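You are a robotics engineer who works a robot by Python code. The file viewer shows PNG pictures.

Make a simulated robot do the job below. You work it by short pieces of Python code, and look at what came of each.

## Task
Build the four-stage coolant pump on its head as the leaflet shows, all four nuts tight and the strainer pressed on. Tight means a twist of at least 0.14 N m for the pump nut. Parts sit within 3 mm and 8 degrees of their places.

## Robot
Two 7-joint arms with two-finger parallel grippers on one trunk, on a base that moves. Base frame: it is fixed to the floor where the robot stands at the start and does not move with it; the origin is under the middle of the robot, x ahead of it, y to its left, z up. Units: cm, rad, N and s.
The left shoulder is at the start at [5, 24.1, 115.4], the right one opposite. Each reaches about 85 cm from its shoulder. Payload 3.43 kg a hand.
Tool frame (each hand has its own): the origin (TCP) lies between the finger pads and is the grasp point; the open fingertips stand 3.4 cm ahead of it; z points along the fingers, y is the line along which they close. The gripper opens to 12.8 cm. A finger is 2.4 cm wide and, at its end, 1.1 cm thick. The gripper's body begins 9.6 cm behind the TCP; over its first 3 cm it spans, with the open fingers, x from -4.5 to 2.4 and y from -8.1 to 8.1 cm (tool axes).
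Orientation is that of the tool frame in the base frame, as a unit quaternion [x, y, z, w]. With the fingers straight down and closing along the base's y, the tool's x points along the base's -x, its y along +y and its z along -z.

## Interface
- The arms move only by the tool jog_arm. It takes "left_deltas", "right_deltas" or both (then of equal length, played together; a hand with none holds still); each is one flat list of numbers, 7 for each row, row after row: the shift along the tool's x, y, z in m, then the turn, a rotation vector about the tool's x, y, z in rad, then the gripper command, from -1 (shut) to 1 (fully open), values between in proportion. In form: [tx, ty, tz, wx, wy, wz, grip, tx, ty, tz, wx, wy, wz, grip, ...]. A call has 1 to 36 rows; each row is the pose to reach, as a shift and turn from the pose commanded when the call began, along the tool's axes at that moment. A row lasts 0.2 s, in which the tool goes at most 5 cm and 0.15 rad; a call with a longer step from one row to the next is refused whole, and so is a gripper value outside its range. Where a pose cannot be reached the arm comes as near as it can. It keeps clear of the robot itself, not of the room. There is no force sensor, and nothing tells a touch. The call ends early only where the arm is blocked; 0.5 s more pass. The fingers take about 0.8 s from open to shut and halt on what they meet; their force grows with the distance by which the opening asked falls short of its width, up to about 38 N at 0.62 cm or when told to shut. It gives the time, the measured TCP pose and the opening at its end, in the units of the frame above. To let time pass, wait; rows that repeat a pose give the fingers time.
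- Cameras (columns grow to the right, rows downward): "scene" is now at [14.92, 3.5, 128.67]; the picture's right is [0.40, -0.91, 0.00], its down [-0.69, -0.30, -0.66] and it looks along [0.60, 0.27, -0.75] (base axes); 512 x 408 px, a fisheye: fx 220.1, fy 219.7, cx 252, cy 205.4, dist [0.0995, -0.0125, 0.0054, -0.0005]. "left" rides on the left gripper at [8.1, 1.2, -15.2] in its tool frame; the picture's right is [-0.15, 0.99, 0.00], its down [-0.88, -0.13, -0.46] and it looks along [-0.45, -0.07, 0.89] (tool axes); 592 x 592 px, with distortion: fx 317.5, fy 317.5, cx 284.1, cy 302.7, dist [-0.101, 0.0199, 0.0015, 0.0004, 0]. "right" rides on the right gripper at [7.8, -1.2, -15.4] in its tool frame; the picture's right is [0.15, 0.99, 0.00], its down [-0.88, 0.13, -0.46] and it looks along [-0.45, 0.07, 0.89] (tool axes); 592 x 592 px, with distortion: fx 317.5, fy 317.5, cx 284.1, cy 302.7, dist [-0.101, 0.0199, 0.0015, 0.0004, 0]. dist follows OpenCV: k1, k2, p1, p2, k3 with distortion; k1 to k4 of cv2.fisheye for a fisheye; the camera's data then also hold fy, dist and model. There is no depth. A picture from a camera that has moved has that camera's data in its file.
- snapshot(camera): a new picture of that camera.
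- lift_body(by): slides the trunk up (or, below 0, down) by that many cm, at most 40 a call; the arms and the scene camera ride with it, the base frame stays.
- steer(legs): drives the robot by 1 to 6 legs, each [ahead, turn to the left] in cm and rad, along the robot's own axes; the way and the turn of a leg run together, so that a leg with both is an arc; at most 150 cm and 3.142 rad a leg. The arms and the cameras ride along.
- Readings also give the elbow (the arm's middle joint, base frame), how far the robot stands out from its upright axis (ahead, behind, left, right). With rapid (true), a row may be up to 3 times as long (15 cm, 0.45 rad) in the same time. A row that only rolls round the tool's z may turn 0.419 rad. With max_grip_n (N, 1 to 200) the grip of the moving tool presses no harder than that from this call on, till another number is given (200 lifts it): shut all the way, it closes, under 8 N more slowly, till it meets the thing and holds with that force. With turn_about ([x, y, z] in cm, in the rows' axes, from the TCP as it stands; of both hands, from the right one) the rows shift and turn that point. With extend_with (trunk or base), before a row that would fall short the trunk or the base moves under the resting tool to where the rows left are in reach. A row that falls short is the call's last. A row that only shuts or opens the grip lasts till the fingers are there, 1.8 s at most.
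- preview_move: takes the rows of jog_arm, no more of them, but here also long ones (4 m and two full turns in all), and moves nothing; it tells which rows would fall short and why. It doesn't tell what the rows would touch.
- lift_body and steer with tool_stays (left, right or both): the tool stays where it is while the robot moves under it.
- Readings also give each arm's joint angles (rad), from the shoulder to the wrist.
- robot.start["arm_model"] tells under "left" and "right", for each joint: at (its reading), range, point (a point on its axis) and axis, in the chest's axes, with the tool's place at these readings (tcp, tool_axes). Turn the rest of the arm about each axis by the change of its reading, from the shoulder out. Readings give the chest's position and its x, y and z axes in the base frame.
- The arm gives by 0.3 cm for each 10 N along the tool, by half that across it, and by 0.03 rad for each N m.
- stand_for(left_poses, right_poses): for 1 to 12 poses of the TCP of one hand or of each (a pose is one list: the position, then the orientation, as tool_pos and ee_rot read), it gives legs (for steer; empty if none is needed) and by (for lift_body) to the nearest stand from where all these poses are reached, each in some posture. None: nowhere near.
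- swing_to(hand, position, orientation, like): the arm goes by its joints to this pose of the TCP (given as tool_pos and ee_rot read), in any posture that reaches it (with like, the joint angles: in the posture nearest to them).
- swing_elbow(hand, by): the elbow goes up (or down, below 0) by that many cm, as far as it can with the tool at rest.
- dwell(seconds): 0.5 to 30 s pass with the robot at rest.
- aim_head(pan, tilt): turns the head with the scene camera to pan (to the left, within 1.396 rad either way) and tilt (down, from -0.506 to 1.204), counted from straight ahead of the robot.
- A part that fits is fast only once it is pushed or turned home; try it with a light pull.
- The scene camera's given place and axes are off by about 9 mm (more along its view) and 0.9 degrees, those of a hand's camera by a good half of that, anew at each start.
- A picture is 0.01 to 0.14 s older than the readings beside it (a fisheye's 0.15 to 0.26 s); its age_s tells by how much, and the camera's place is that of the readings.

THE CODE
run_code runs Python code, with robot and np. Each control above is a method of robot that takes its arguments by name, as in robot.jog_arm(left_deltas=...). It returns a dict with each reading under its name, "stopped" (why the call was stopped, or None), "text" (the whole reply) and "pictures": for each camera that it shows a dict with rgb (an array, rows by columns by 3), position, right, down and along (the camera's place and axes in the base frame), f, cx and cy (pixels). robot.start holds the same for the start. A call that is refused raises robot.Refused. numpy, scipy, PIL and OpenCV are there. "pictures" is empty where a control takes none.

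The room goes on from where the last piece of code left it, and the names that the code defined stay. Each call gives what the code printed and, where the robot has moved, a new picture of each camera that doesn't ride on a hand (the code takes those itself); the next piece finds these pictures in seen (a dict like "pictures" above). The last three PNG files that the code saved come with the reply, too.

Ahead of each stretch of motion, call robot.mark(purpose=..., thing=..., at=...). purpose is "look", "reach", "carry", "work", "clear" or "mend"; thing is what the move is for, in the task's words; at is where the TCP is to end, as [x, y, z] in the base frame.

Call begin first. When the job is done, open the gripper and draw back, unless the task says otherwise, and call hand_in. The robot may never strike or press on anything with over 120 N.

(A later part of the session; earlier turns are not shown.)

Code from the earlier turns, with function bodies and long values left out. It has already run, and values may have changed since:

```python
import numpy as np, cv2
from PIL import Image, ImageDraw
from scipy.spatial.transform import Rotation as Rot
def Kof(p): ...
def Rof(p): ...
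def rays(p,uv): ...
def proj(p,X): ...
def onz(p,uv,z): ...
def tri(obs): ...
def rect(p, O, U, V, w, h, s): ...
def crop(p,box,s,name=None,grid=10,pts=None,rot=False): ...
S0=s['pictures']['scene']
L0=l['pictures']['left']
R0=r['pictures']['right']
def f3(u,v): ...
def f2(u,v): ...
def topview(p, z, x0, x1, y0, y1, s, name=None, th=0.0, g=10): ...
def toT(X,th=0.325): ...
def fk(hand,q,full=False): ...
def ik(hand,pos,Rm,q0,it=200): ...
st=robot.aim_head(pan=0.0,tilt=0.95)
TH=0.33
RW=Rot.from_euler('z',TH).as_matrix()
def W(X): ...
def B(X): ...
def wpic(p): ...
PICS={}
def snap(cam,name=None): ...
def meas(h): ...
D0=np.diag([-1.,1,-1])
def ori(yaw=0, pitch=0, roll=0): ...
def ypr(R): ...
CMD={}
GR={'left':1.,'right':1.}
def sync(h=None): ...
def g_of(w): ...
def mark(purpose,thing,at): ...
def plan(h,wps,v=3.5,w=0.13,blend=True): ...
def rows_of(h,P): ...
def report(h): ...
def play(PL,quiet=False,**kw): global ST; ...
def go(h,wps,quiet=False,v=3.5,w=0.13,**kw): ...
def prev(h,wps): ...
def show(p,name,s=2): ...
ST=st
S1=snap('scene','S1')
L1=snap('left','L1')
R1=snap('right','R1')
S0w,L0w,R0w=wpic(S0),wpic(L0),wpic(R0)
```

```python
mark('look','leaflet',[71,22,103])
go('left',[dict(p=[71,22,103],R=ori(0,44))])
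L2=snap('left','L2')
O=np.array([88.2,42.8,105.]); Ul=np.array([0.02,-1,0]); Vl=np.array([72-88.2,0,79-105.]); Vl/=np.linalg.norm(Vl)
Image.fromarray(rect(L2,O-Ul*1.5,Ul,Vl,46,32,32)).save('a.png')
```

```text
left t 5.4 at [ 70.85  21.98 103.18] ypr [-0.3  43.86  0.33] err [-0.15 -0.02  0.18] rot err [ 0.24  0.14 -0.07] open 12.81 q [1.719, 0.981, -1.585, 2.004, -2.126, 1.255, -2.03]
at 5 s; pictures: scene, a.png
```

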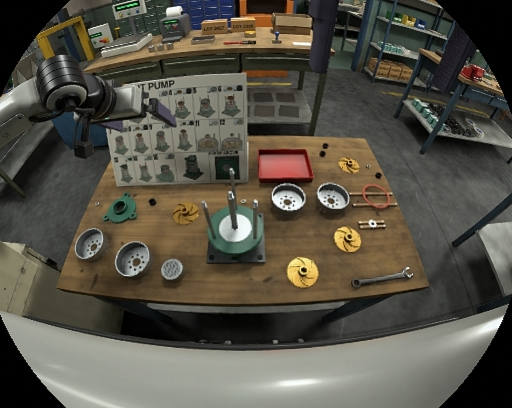

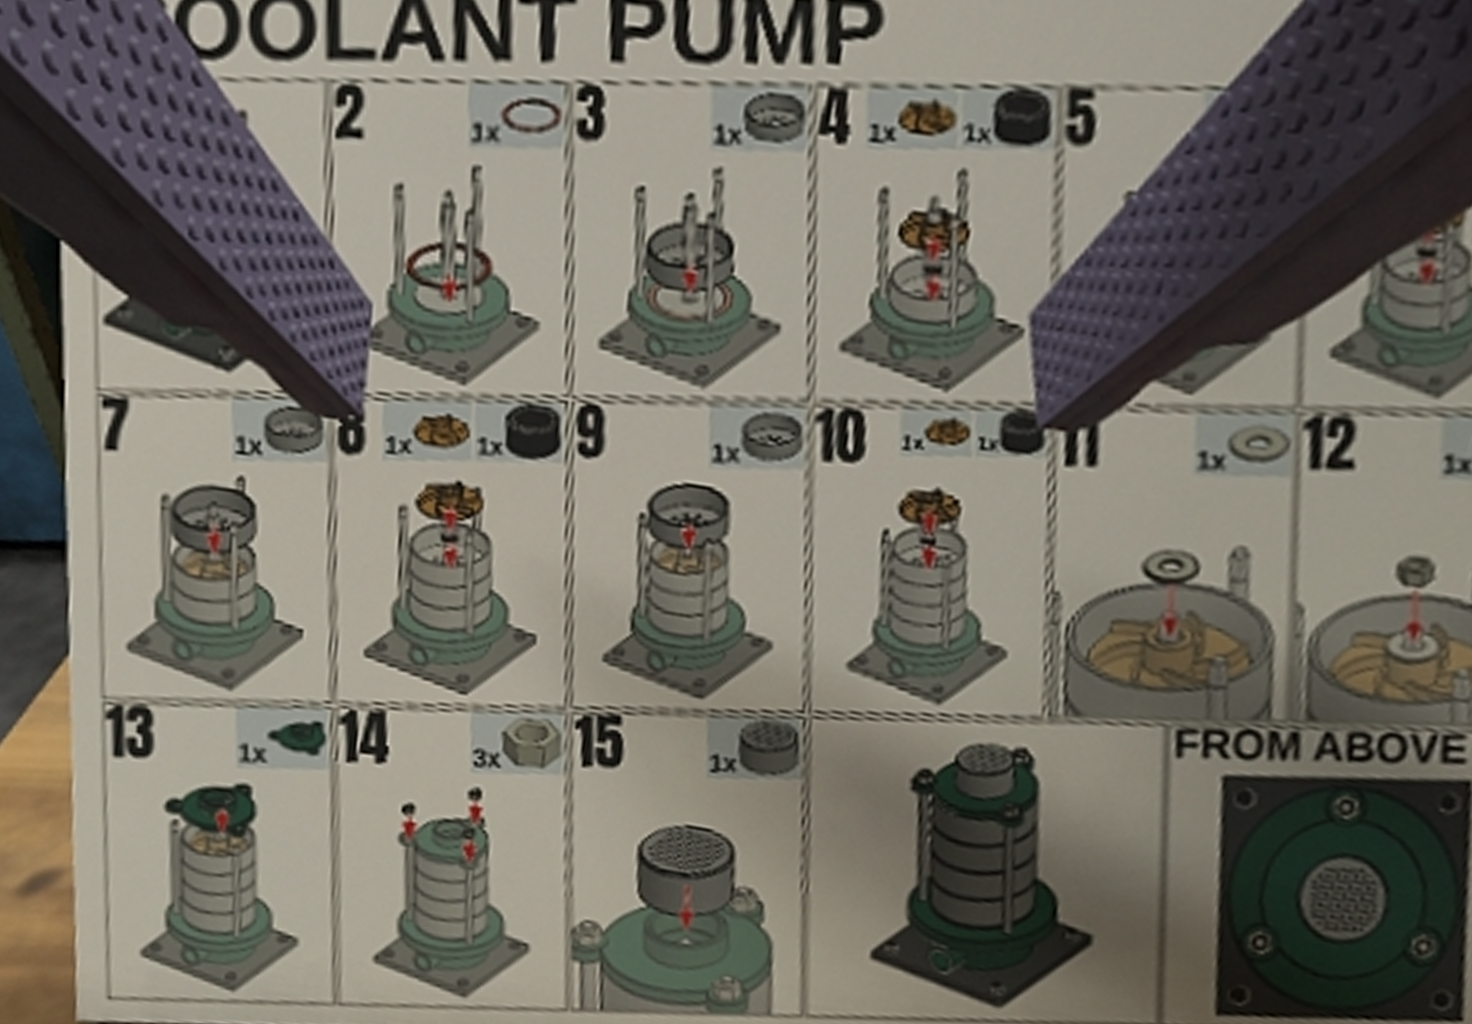

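```python
Image.fromarray(rect(L2,O+Ul*7+Vl*2,Ul,Vl,38,21,40)).save('a.png')
show(L2,'l.png')
S2=snap('scene','S2'); crop(S2,(60,125,430,305),4,'b.png',grid=20)
```

```text
at 5 s; pictures: a.png, l.png, b.png
```

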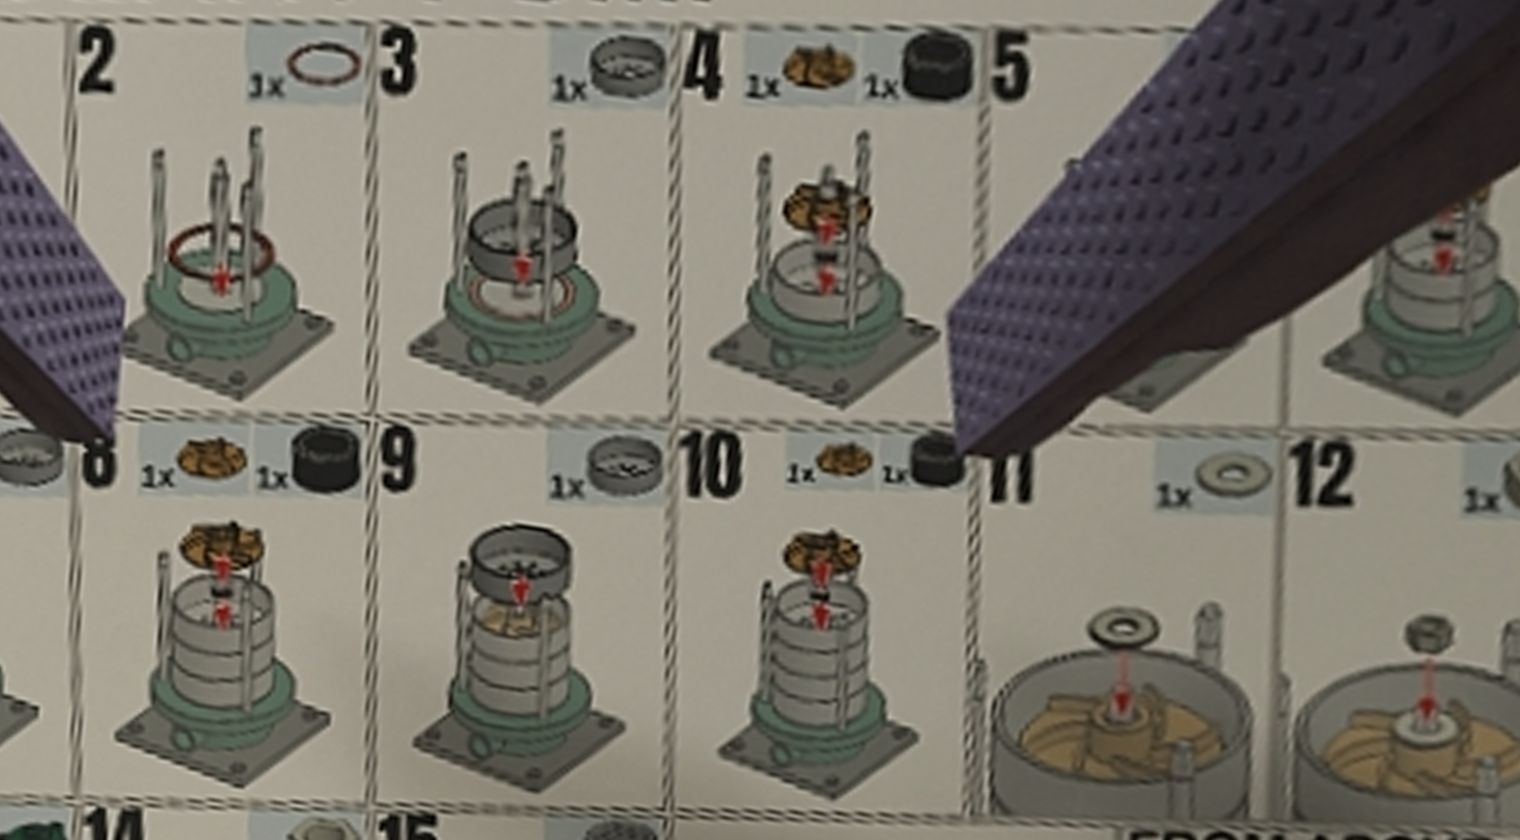

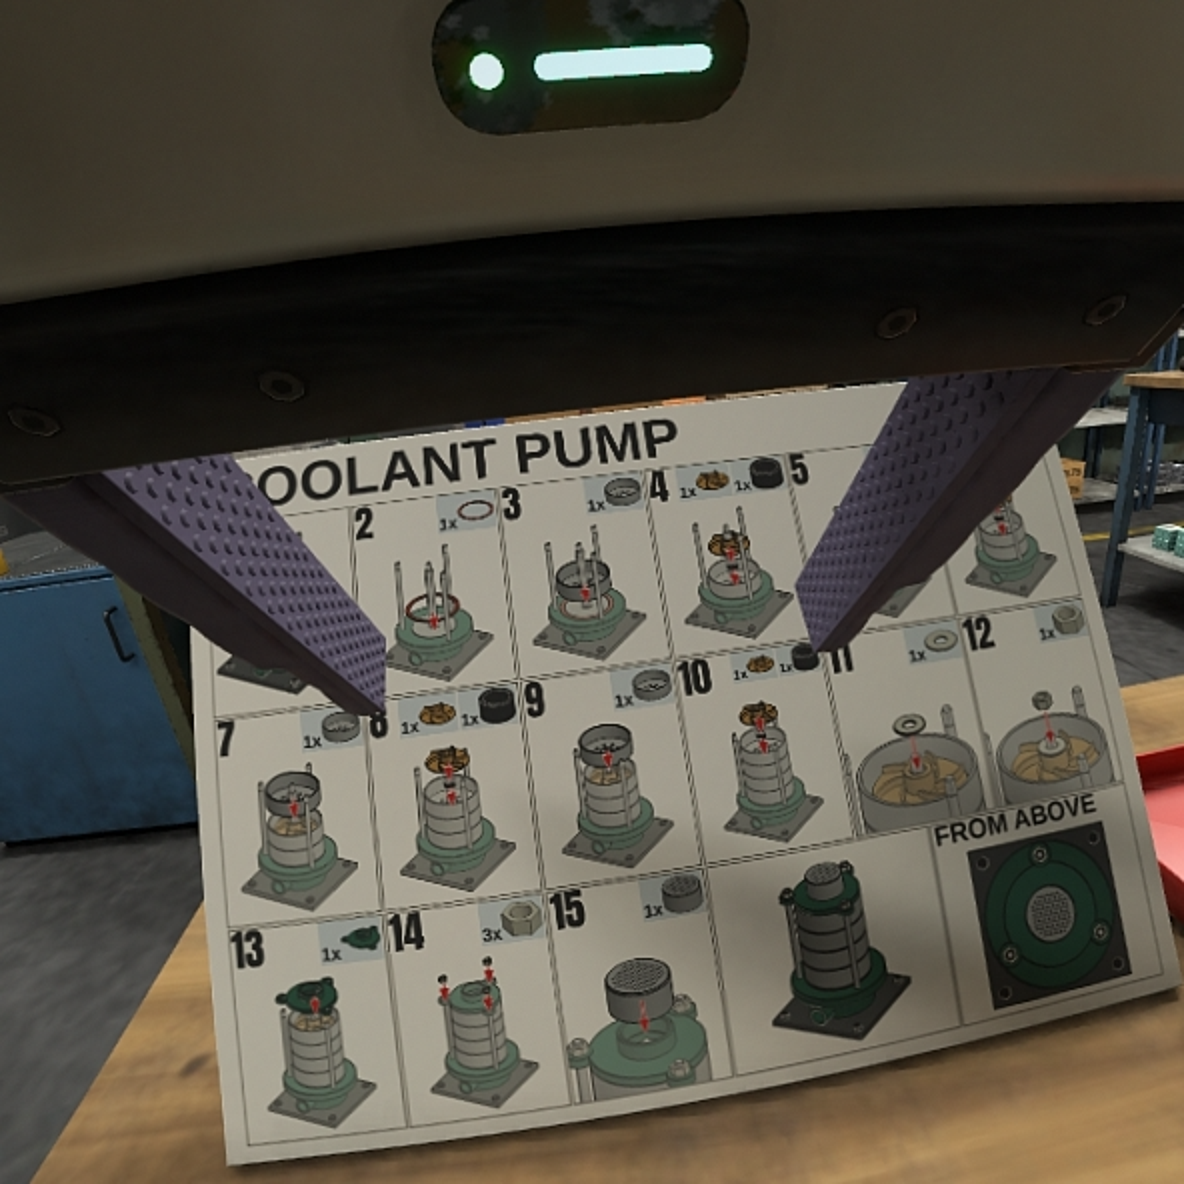

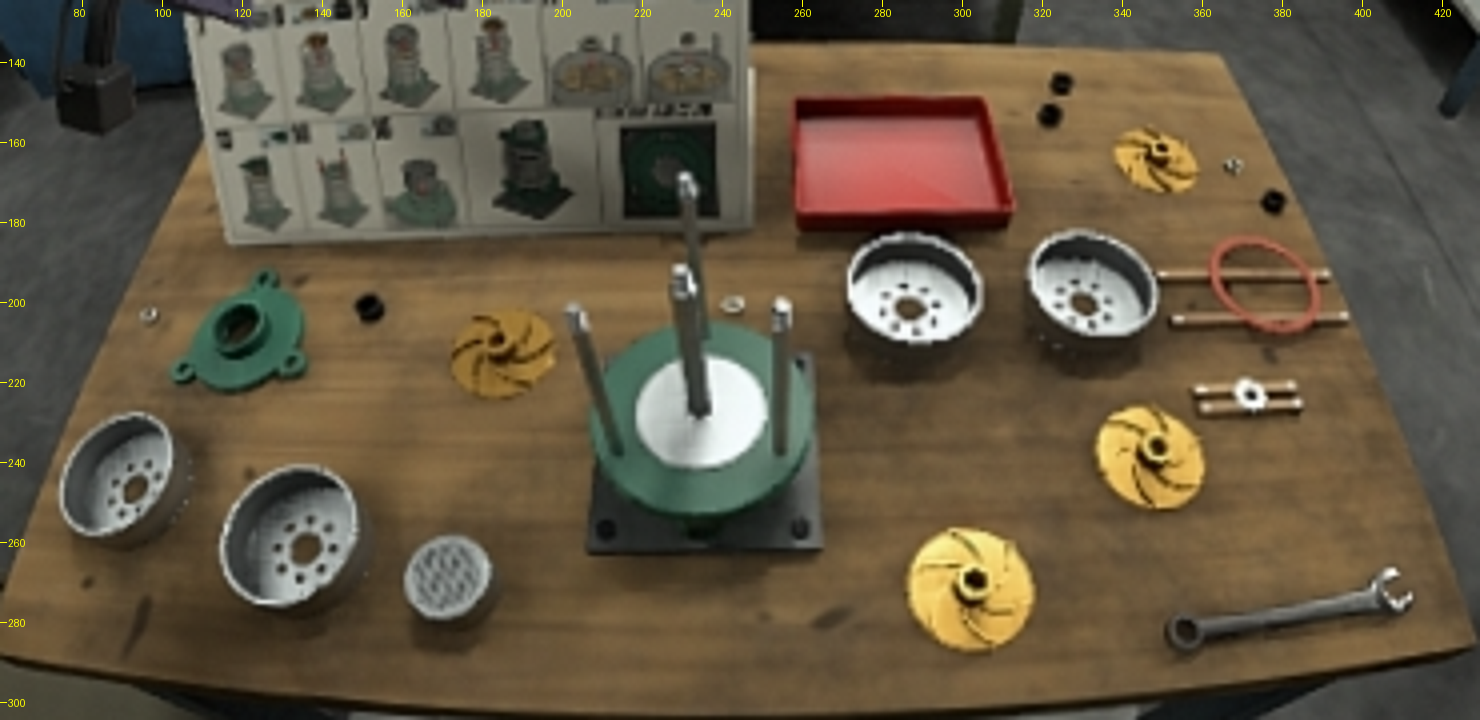

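```python
crop(R1,(110,290,340,400),6,'a.png',grid=0,rot=True)
crop(L1,(95,205,250,365),8,'b.png',grid=0,rot=True)
crop(S0,(215,135,400,245),8,'c.png',grid=20)
```

```text
at 5 s; pictures: a.png, b.png, c.png
```

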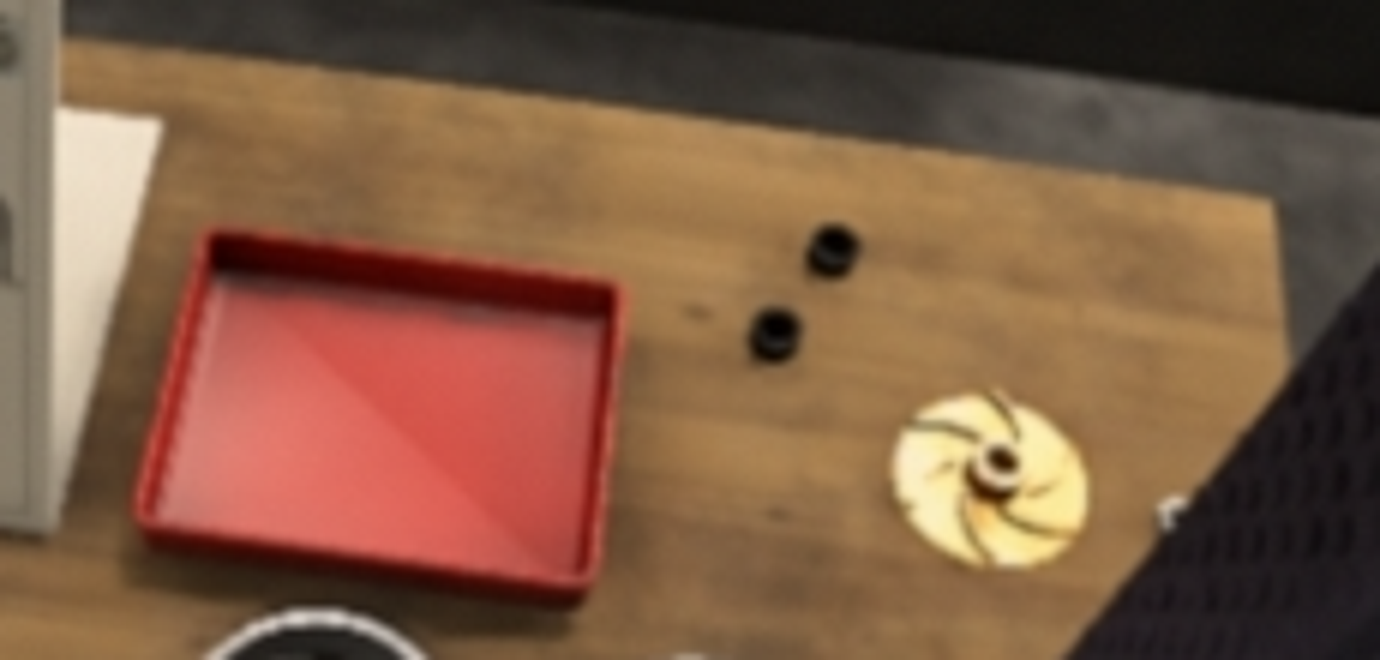

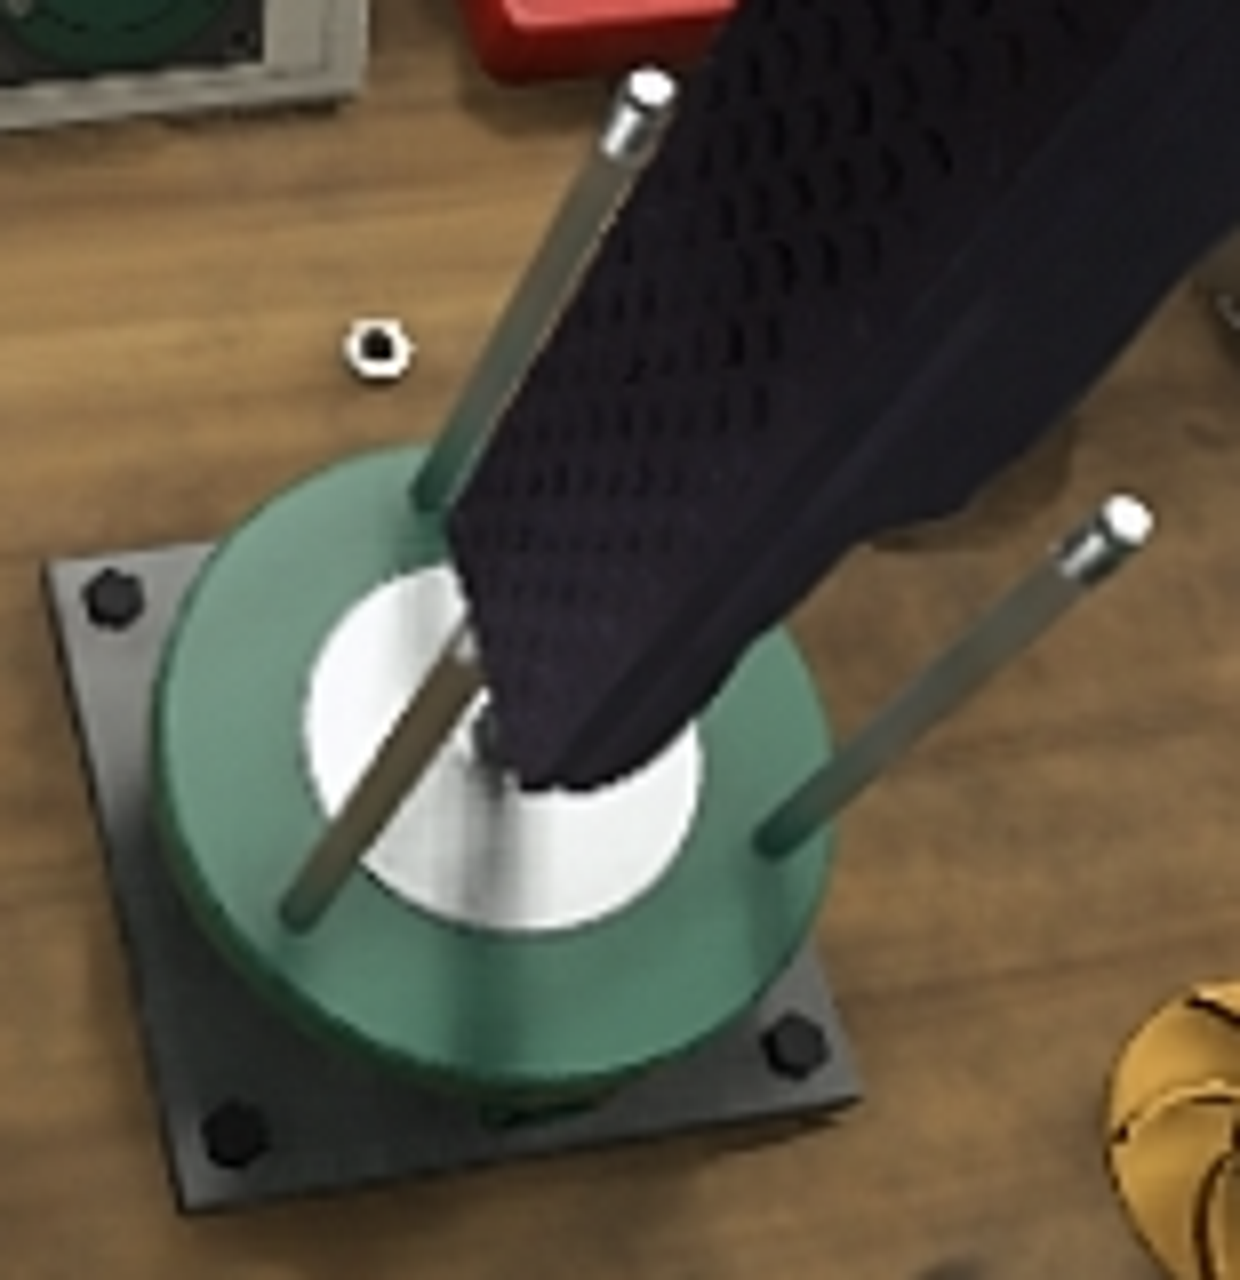

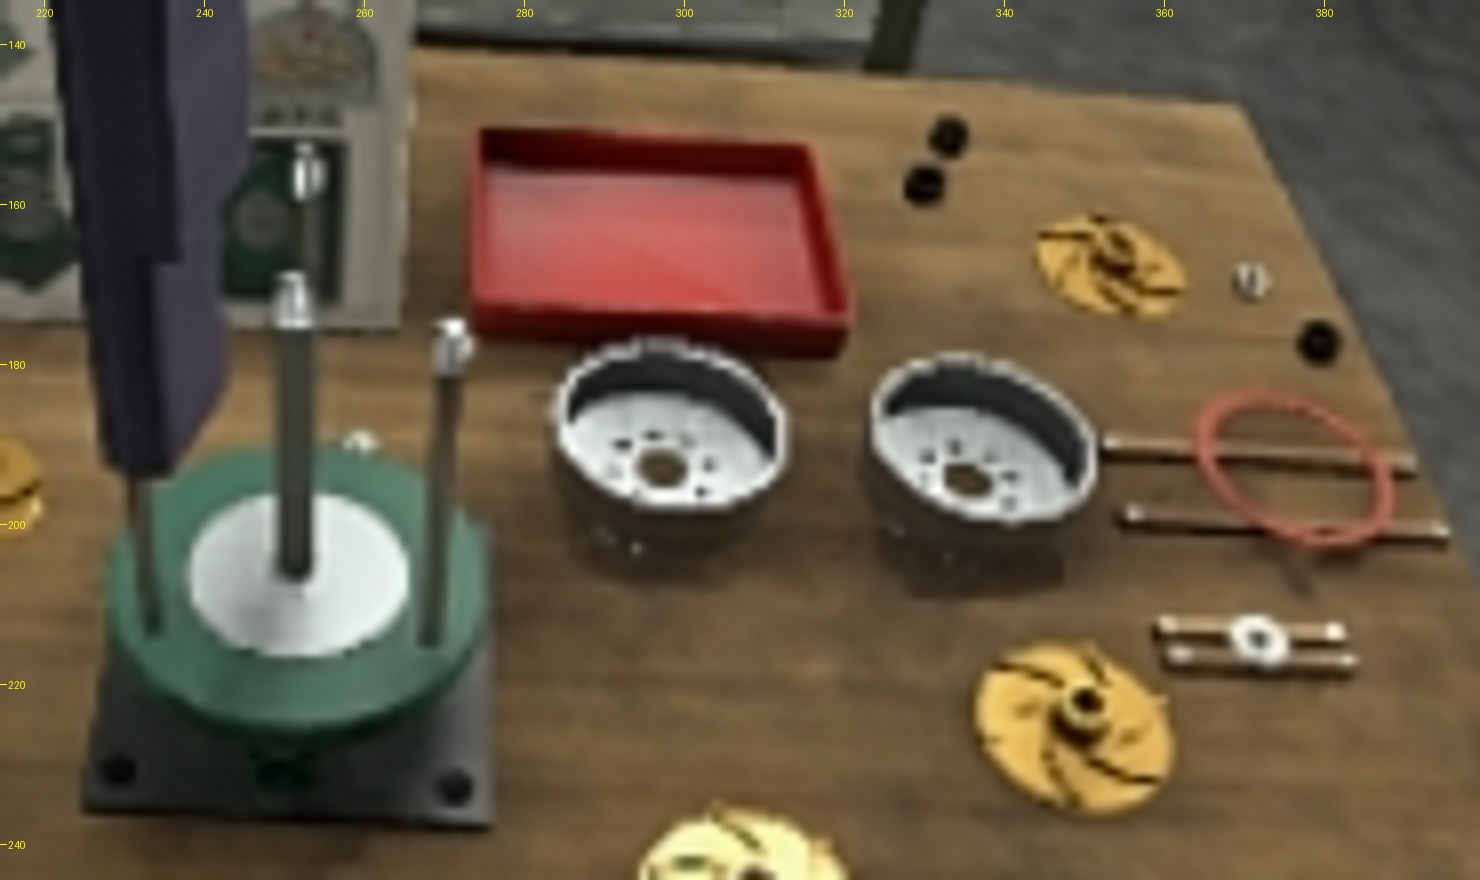

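```python
def tool_pts(p,X): 
    t,R=p['tool']; return t+np.array(X,float).reshape(-1,3)@R.T
for nm,p in (('a',L1),('b',R1)):
    o=p['open']/2
    X=[[sx*1.2,sy*(o+d),z] for sx in(-1,1) for sy in(-1,1) for d,z in((0,3.4),(1.1,3.4),(0,0),(0,-3),(0,-6))]
    crop(p,(120,215,470,385),4,nm+'.png',grid=20,pts=proj(p,tool_pts(p,X)))
    t,R=p['tool']; print(R.T@(p['position']-t)); print(np.round(R.T@Rof(p),4).tolist())
```

```text
[  8.04   1.15 -15.17]
[[-0.1455, -0.8798, -0.4526], [0.9894, -0.1298, -0.0657], [-0.001, -0.4574, 0.8893]]
[  7.52  -1.2  -15.45]
[[0.147, -0.8808, -0.4501], [0.9891, 0.1311, 0.0667], [0.0003, -0.455, 0.8905]]
at 5 s; pictures: a.png, b.png
```

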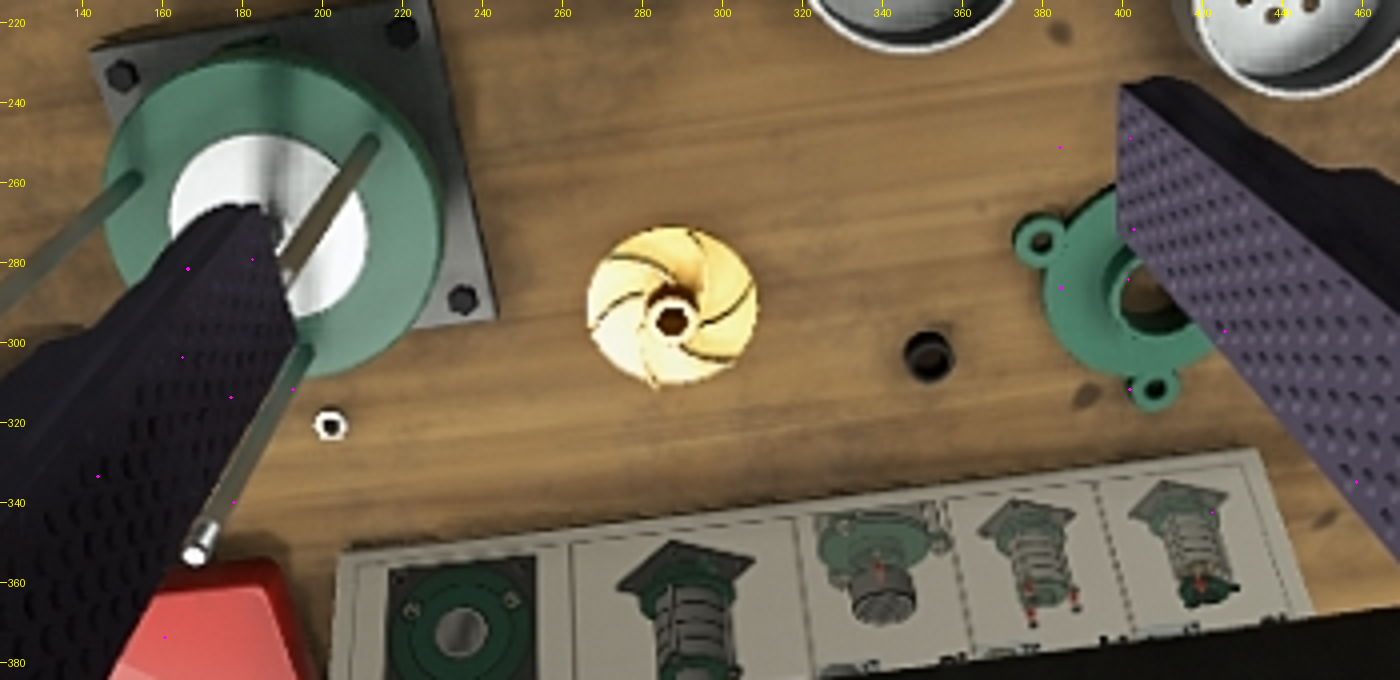

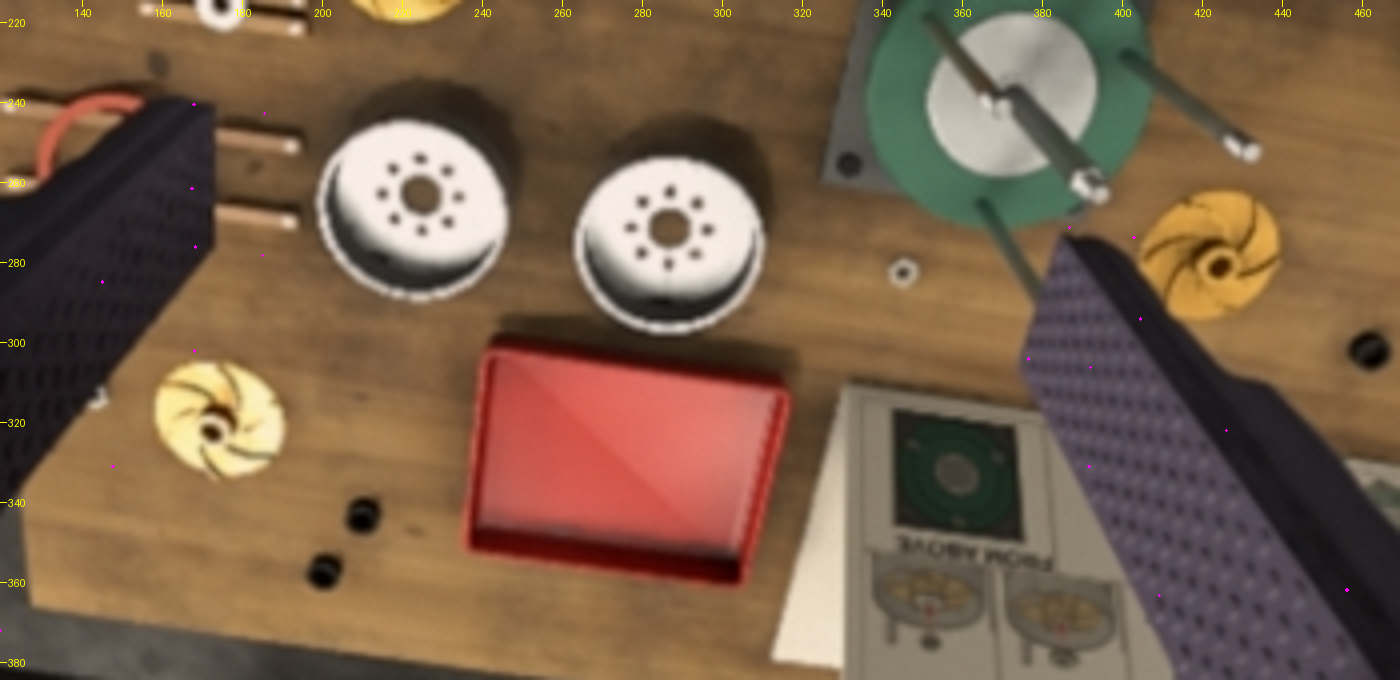

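```python
for i in range(2):
    r=robot.snapshot(camera='right'); print(r['text'],r['taken'])
R2=snap('right','R2')
print(ST['text'])
np.set_printoptions(precision=3,suppress=True,linewidth=150)
for p in (L1,L2,R1,R2):
    t,R=p['tool']; print(p['position'],t,R.T@(p['position']-t),np.degrees(Rot.from_matrix(R.T@Rof(p)).as_rotvec()))
for h,p in(('left',L0),('right',R0)):
    t=np.array(robot.start[h+'_tool_pos']);R=Rot.from_quat(robot.start[h+'_ee_rot']).as_matrix(); print(R.T@(p['position']-t),np.degrees(Rot.from_matrix(R.T@Rof(p)).as_rotvec()))
a=R1['rgb'][:230].astype(np.float32).mean(2); b=R2['rgb'][:230].astype(np.float32).mean(2)
print(cv2.phaseCorrelate(a[100:230,150:400].copy(),b[100:230,150:400].copy()))
print(S1['position'],S2['position'],S1['along'],S2['along'])
```

```text
taken 
taken 
t: 5.4
left_tool_pos: [59.91, 43.75, 103.18]
left_ee_rot: [-0.151, 0.915, 0.063, 0.368]
left_opening: 12.81
left_joint angles: [1.719, 0.981, -1.585, 2.004, -2.126, 1.255, -2.03]
left_elbow: [20.2, 55.93, 117.97]
right_tool_pos: [50.77, 0.34, 124.67]
right_ee_rot: [-0.164, 0.986, 0.0, 0.0]
right_opening: 12.8
right_joint angles: [2.323, 0.55, -1.449, 1.595, -0.855, 2.014, -1.887]
right_elbow: [50.01, -26.12, 134.37]
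left joints allow a turn about the tool's z of: [1.047, -5.76]
trunk travel left (down, up): [-32.5, 7.6]
robot x, y, heading: [13.26, 2.16, 0.33]
stands out: [60.5, 28.0, 54.9, 45.1]
chest position: [13.75, 2.22, 115.26]
chest axes: [[0.9459, 0.3244, 0.0001], [-0.3244, 0.9459, 0.0], [-0.0001, -0.0001, 1.0]]
head pan, tilt: [0.002, 0.948]
[ 37.695  17.964 128.78 ] [ 45.699  16.798 113.59 ] [  8.037   1.155 -15.173] [-20.184 -23.275  96.323]
[ 54.452  23.281 108.53 ] [ 70.854  21.976 103.18 ] [  8.125   1.308 -15.219] [-20.161 -23.294  96.354]
[ 40.63 -17.32 140.11] [ 48.153 -16.124 124.66 ] [  7.523  -1.199 -15.45 ] [-22.295 -19.248  79.91 ]
[ 40.608 -17.323 140.11 ] [ 48.141 -16.13  124.67 ] [  7.533  -1.196 -15.44 ] [-22.313 -19.266  79.907]
[  7.938   1.015 -15.192] [-20.104 -23.24   96.365]
[  7.66  -1.29 -15.44] [-22.354 -19.228  80.028]
((0.003923724503110293, 0.4421980650227937), 0.9894590983072916)
[ 28.687  -2.226 127.85 ] [ 28.674  -2.232 127.72 ] [ 0.583  0.001 -0.812] [ 0.583  0.001 -0.812]
at 5 s; pictures: none, as the robot has not moved
```

```python
def sheet(ims,name,cols=None):
    cols=cols or len(ims); w=max(i.width for i in ims); h=max(i.height for i in ims); rows=(len(ims)+cols-1)//cols
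    o=Image.new('RGB',(w*cols+4*(cols-1),h*rows+4*(rows-1)))
    for k,i in enumerate(ims): o.paste(i,((k%cols)*(w+4),(k//cols)*(h+4)))
    o.save(name)
def gam(p,g=0.6):
    q=dict(p); q['rgb']=(255*(p['rgb']/255.)**g).astype(np.uint8); return q
sheet([crop(gam(L2),(150,255,210,315),10,grid=5),crop(gam(L2),(385,225,445,285),10,grid=5),crop(gam(R0),(130,230,190,290),10,grid=5),crop(gam(R1),(362,262,422,322),10,grid=5)],'a.png',2)
```

```text
at 5 s; pictures: a.png
```

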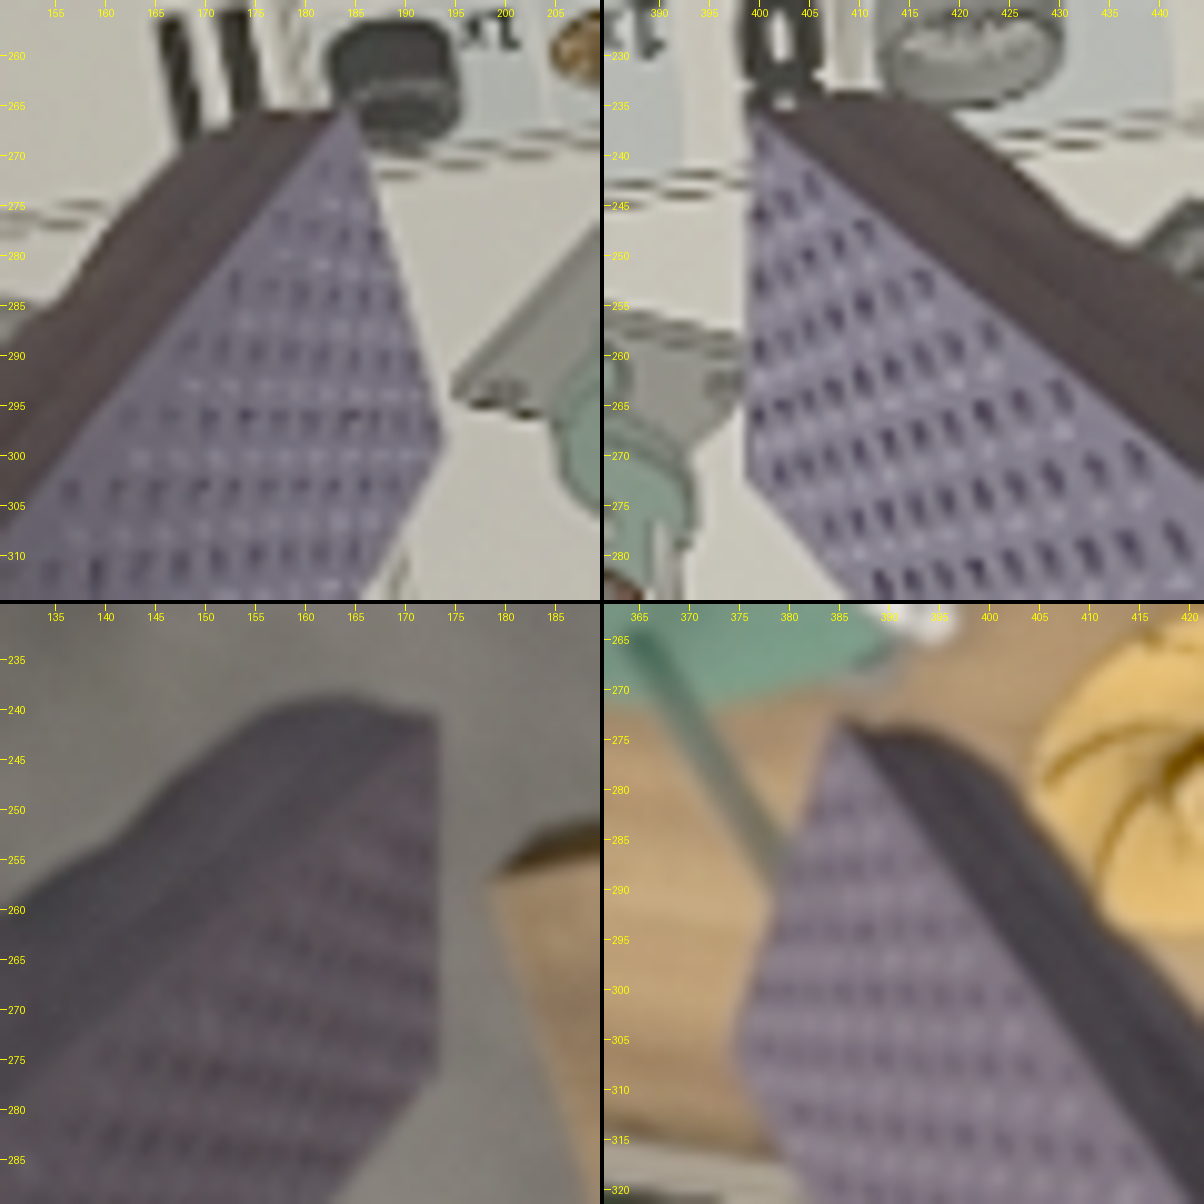

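```python
from scipy.optimize import least_squares
from scipy.ndimage import map_coordinates, gaussian_filter
NOM={}
for h,ps in (('left',(L1,L2)),('right',(R1,R2))):
    NOM[h]=(np.array({'left':[8.1,1.2,-15.2],'right':[7.8,-1.2,-15.4]}[h]), Rot.from_matrix([p['tool'][1].T@Rof(p) for p in ps]).mean().as_matrix())
def mkcam(p,pos,R):
    q=dict(p); q['position']=np.array(pos); q['right'],q['down'],q['along']=R.T; return q
def camtool(p,h,x):
    return mkcam(p,NOM[h][0]+x[:3],NOM[h][1]@Rot.from_rotvec(x[3:6]).as_matrix())
COR={'left':[(184.7,265.3),(194.0,298.7),(399.2,235.6),(398.5,272.3)],'right':[(173.4,240.8),(173.4,276.5),(384.8,272.3),(374.2,305.2)]}
def corners(o=6.4,w=1.2,z=3.4): return np.array([[w,-o,z],[-w,-o,z],[w,o,z],[-w,o,z]])
def edge_find(img,uv,nrm,k=3,sig=0.6,pol=0):
    G=img.astype(np.float32); G=G if G.ndim==3 else G[...,None]
    if sig: G=gaussian_filter(G,(sig,sig,0))
    ts=np.arange(-k-.5,k+.51,.25); P=uv[:,None,:]+ts[None,:,None]*nrm[:,None,:]
    v=np.stack([map_coordinates(G[...,c],[P[...,1],P[...,0]],order=3 ,prefilter=True,mode='nearest') for c in range(G.shape[2])],-1)
    d=(v[:,4:]-v[:,:-4]); tt=ts[2:-2]
    m=np.linalg.norm(d,axis=2) if pol==0 else np.maximum(pol*d.sum(2)/np.sqrt(G.shape[2]),0)
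    i=np.clip(m.argmax(1),1,m.shape[1]-2); a=np.arange(len(uv)); y0,y1,y2=m[a,i-1],m[a,i],m[a,i+1]
    off=np.clip(0.5*(y0-y2)/(y0-2*y1+y2-1e-9),-1,1)
    return uv+(tt[i]+off*.25)[:,None]*nrm, y1
CAL={}; FE={}
for h,ps in (('left',(L0,L1,L2)),('right',(R0,R1))):
    f=lambda x:np.r_[(proj(camtool(ps[0],h,x),corners())-COR[h]).ravel()/.4,x[:3]/.5,x[3:]/.009]
    x=least_squares(f,np.zeros(6)).x; print(h,x[:3],np.degrees(x[3:]),f(x)[:8]*.4)
    for it in range(3):
        c=camtool(ps[0],h,x); E=[]
        for p in ps:
            for sy in(-1,1):
                for kind,X,T in ((1,[[1.2,sy*6.4,z] for z in np.arange(-5,3,.2)],[0,0,1]),(-1,[[-1.2,sy*6.4,z] for z in np.arange(-2.0,3,.2)],[0,0,1]),(0,[[a,sy*6.4,3.4] for a in np.arange(-1,1.01,.15)],[1,0,0])):
                    X=np.array(X); uv=proj(c,X); t=proj(c,X+.01*np.array(T))-uv; t/=np.linalg.norm(t,axis=1,keepdims=True); n=np.c_[-t[:,1],t[:,0]]
                    e,m=edge_find(p['rgb'],uv,n,2.5); ok=m>6
                    E+=[(X[i],e[i],n[i],kind,sy) for i in np.where(ok)[0]]
        EX=np.array([e[0] for e in E]); EU=np.array([e[1] for e in E]); EN=np.array([e[2] for e in E])
        def f(x):
            X=EX.copy(); X[:,0]*=x[6]/1.2
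            return np.r_[((proj(camtool(ps[0],h,x),X)-EU)*EN).sum(1)/.5,x[:3]/.5,x[3:6]/.009]
        r=least_squares(f,np.r_[x[:6],1.2],loss='soft_l1'); x=r.x
    print(h,x[:3],np.degrees(x[3:6]),x[6],np.median(abs(r.fun))*.5,len(E)); CAL[h]=x[:6]; FE[h]=(EX,EU,EN)
    for kind in(1,-1,0):
        for sy in(-1,1):
            k=[i for i,e in enumerate(E) if e[3]==kind and e[4]==sy]; print(kind,sy,len(k),np.median(r.fun[k])*.5,np.std(r.fun[k])*.5)
sheet([crop(gam(p),(20,215,560,420),2,grid=0,pts=FE[h][1]) for h,p in(('left',L2),('right',R1))],'a.png',1)
```

```text
left [-1.021 -0.66   0.816] [-0.693  0.01  -0.18 ] [-0.457 -0.814  0.816  0.773 -0.219 -0.556 -0.117  0.688]
left [-1.339 -0.754  0.692] [ 0.278  0.151 -0.324] 1.1627304411772301 0.12328409867412092 422
1 -1 68 -0.00621556850360816 0.631509781706029
1 1 120 0.015567225369616675 0.1273369461656507
-1 -1 75 -0.00579514119230487 0.7802880727473699
-1 1 75 -0.0563743809847049 0.44180834039053435
0 -1 42 0.10094889546450692 0.7822254460057593
0 1 42 0.026243558195052398 0.5045622673069134
right [-0.408  0.467  0.887] [-0.561  0.024 -0.477] [ 0.198 -0.664  0.093  0.817  0.003 -0.674 -0.297  0.587]
right [-0.51   0.508  0.826] [-0.22   0.02  -0.704] 1.1625614497683476 0.12153801394008992 296
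1 -1 60 0.07734765061444715 0.5904167597523543
1 1 80 -0.022925713833739536 0.16945552802001282
-1 -1 50 -0.022682163012649956 0.1175242856536007
-1 1 50 -0.04134651311575914 0.4793479660887784
0 -1 28 0.006330616036884988 0.10104995963912515
0 1 28 -0.030599795503193347 0.6279152019446389
at 5 s; pictures: a.png
```

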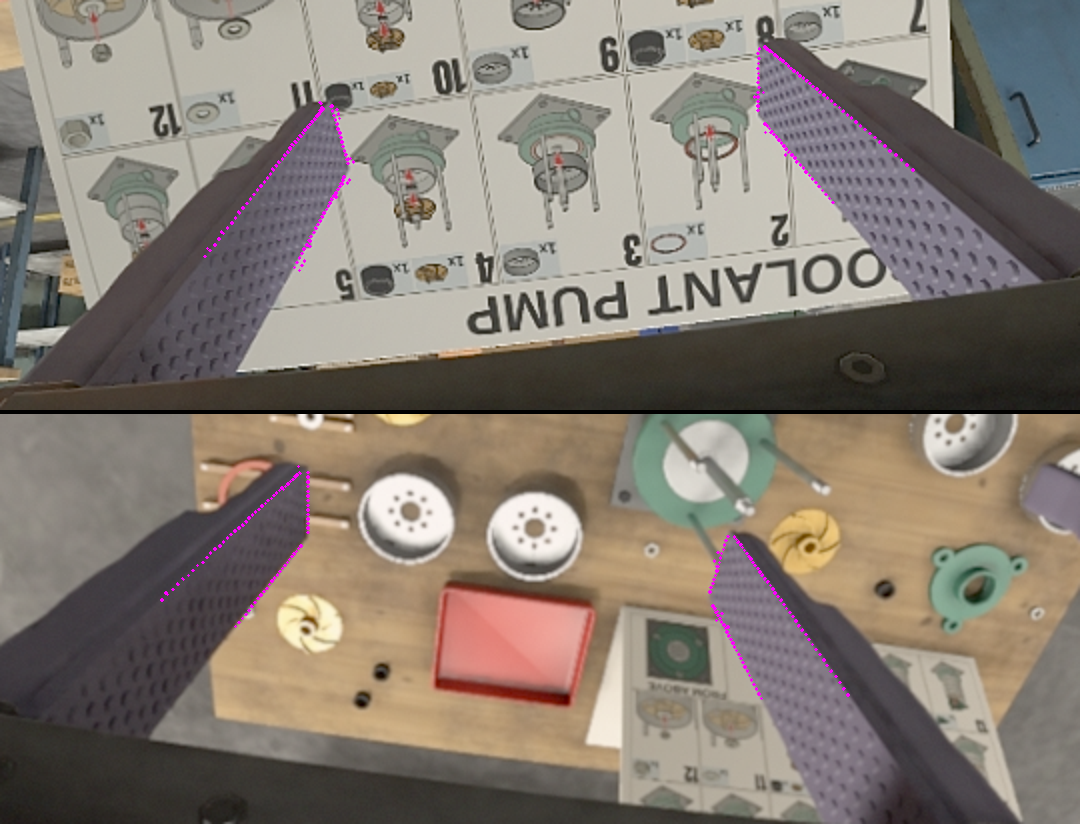

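```python
open('cal.py','w').write('''
CALS=np.zeros(6)
def fixed(p,x=None,n=None,src=0.5):
    """picture with the calibrated camera pose"""
    c=p['cam']; g=p.get('given',p)
    if c=='scene':
        x=CALS if x is None else x; R=Rof(g); pos=g['position']+R@x[:3]; R=R@Rot.from_rotvec(x[3:6]).as_matrix(); q=mkcam(p,pos,R)
    else:
        x=CAL[c] if x is None else x
        Rt=Rof(g)@NOM[c][1].T; t=g['position']-Rt@NOM[c][0]
        t2,Rt2=g['tool']; t=(1-src)*t+src*t2
        q=mkcam(p,t+Rt@(NOM[c][0]+x[:3]),Rt@NOM[c][1]@Rot.from_rotvec(x[3:6]).as_matrix()); q['tl']=(t,Rt)
    if n is not None:
        R=Rot.from_rotvec(n[3:]).as_matrix()@Rof(q); q=mkcam(q,q['position']+n[:3],R)
    q['given']=g
    return q
def woodmask(im):
    h=cv2.cvtColor(cv2.GaussianBlur(im,(0,0),1),cv2.COLOR_RGB2HSV).astype(int)
    return (h[...,0]>=9)&(h[...,0]<=21)&(h[...,1]>70)&(h[...,1]<175)&(h[...,2]>45)&(h[...,2]<200)
def hp(im,s1=1.0,s2=10):
    g=np.log(im.astype(np.float32).mean(2)+8); return cv2.GaussianBlur(g,(0,0),s1)-cv2.GaussianBlur(g,(0,0),s2)
def match_plane(ps,O,U,V,w,h,s,half,srch,maskf,ref=0,thr=.6,step=None):
    ims=[rect(p,O,U,V,w,h,s) for p in ps]; H=[hp(i) for i in ims]
    M=[cv2.blur(maskf(i).astype(np.float32),(2*half+1,)*2)>.985 for i in ims]; T=[]
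    step=step or half
    for v in range(half+srch,H[0].shape[0]-half-srch,step):
        for u in range(half+srch,H[0].shape[1]-half-srch,step):
            ok=[k for k in range(len(ps)) if M[k][v,u]]
            if len(ok)<2: continue
            k0=ok[0]; t=H[k0][v-half:v+half+1,u-half:u+half+1]; tr={k0:(u,v)}
            for k in ok[1:]:
                r=cv2.matchTemplate(H[k][v-half-srch:v+half+srch+1,u-half-srch:u+half+srch+1],t,cv2.TM_CCOEFF_NORMED)
                j,i=np.unravel_index(r.argmax(),r.shape)
                if r[j,i]<thr or min(i,j)<1 or max(i,j)>=2*srch: continue
                cx=r[j,i-1]-2*r[j,i]+r[j,i+1]; cy=r[j-1,i]-2*r[j,i]+r[j+1,i]
                if max(cx,cy)>-0.004: continue
                tr[k]=(u+i-srch+.5*(r[j,i-1]-r[j,i+1])/cx,v+j-srch+.5*(r[j-1,i]-r[j+1,i])/cy)
            if len(tr)>1:
                T.append((np.array(O)+u/s*np.array(U)+v/s*np.array(V),{k:proj(ps[k],np.array(O)+a/s*np.array(U)+b/s*np.array(V))[0] for k,(a,b) in tr.items()}))
    return T
''')
exec(open('cal.py').read())
for h,p in (('left',L0w),('right',R0w)):
    p['cam']=h; p['tool']=(W(robot.start[h+'_tool_pos']),RW.T@Rot.from_quat(robot.start[h+'_ee_rot']).as_matrix()); p['open']=12.8
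S0w['cam']='scene'
BAP=[L1,L0w,L2,R1,R0w,S2,S0w]
ZT=78.8
ps=[fixed(p) for p in BAP]
T=match_plane(ps,[98,51,ZT],[0,-1,0],[-1,0,0],100,62,8,20,12,woodmask)
print(len(T),np.bincount([k for t in T for k in t[1]]))
sheet([topview(p,ZT,35,100,-50,53,5) for p in ps],'a.png',3)
```

```text
154 [ 71  62   0 119  89 119  88]
at 5 s; pictures: a.png
```

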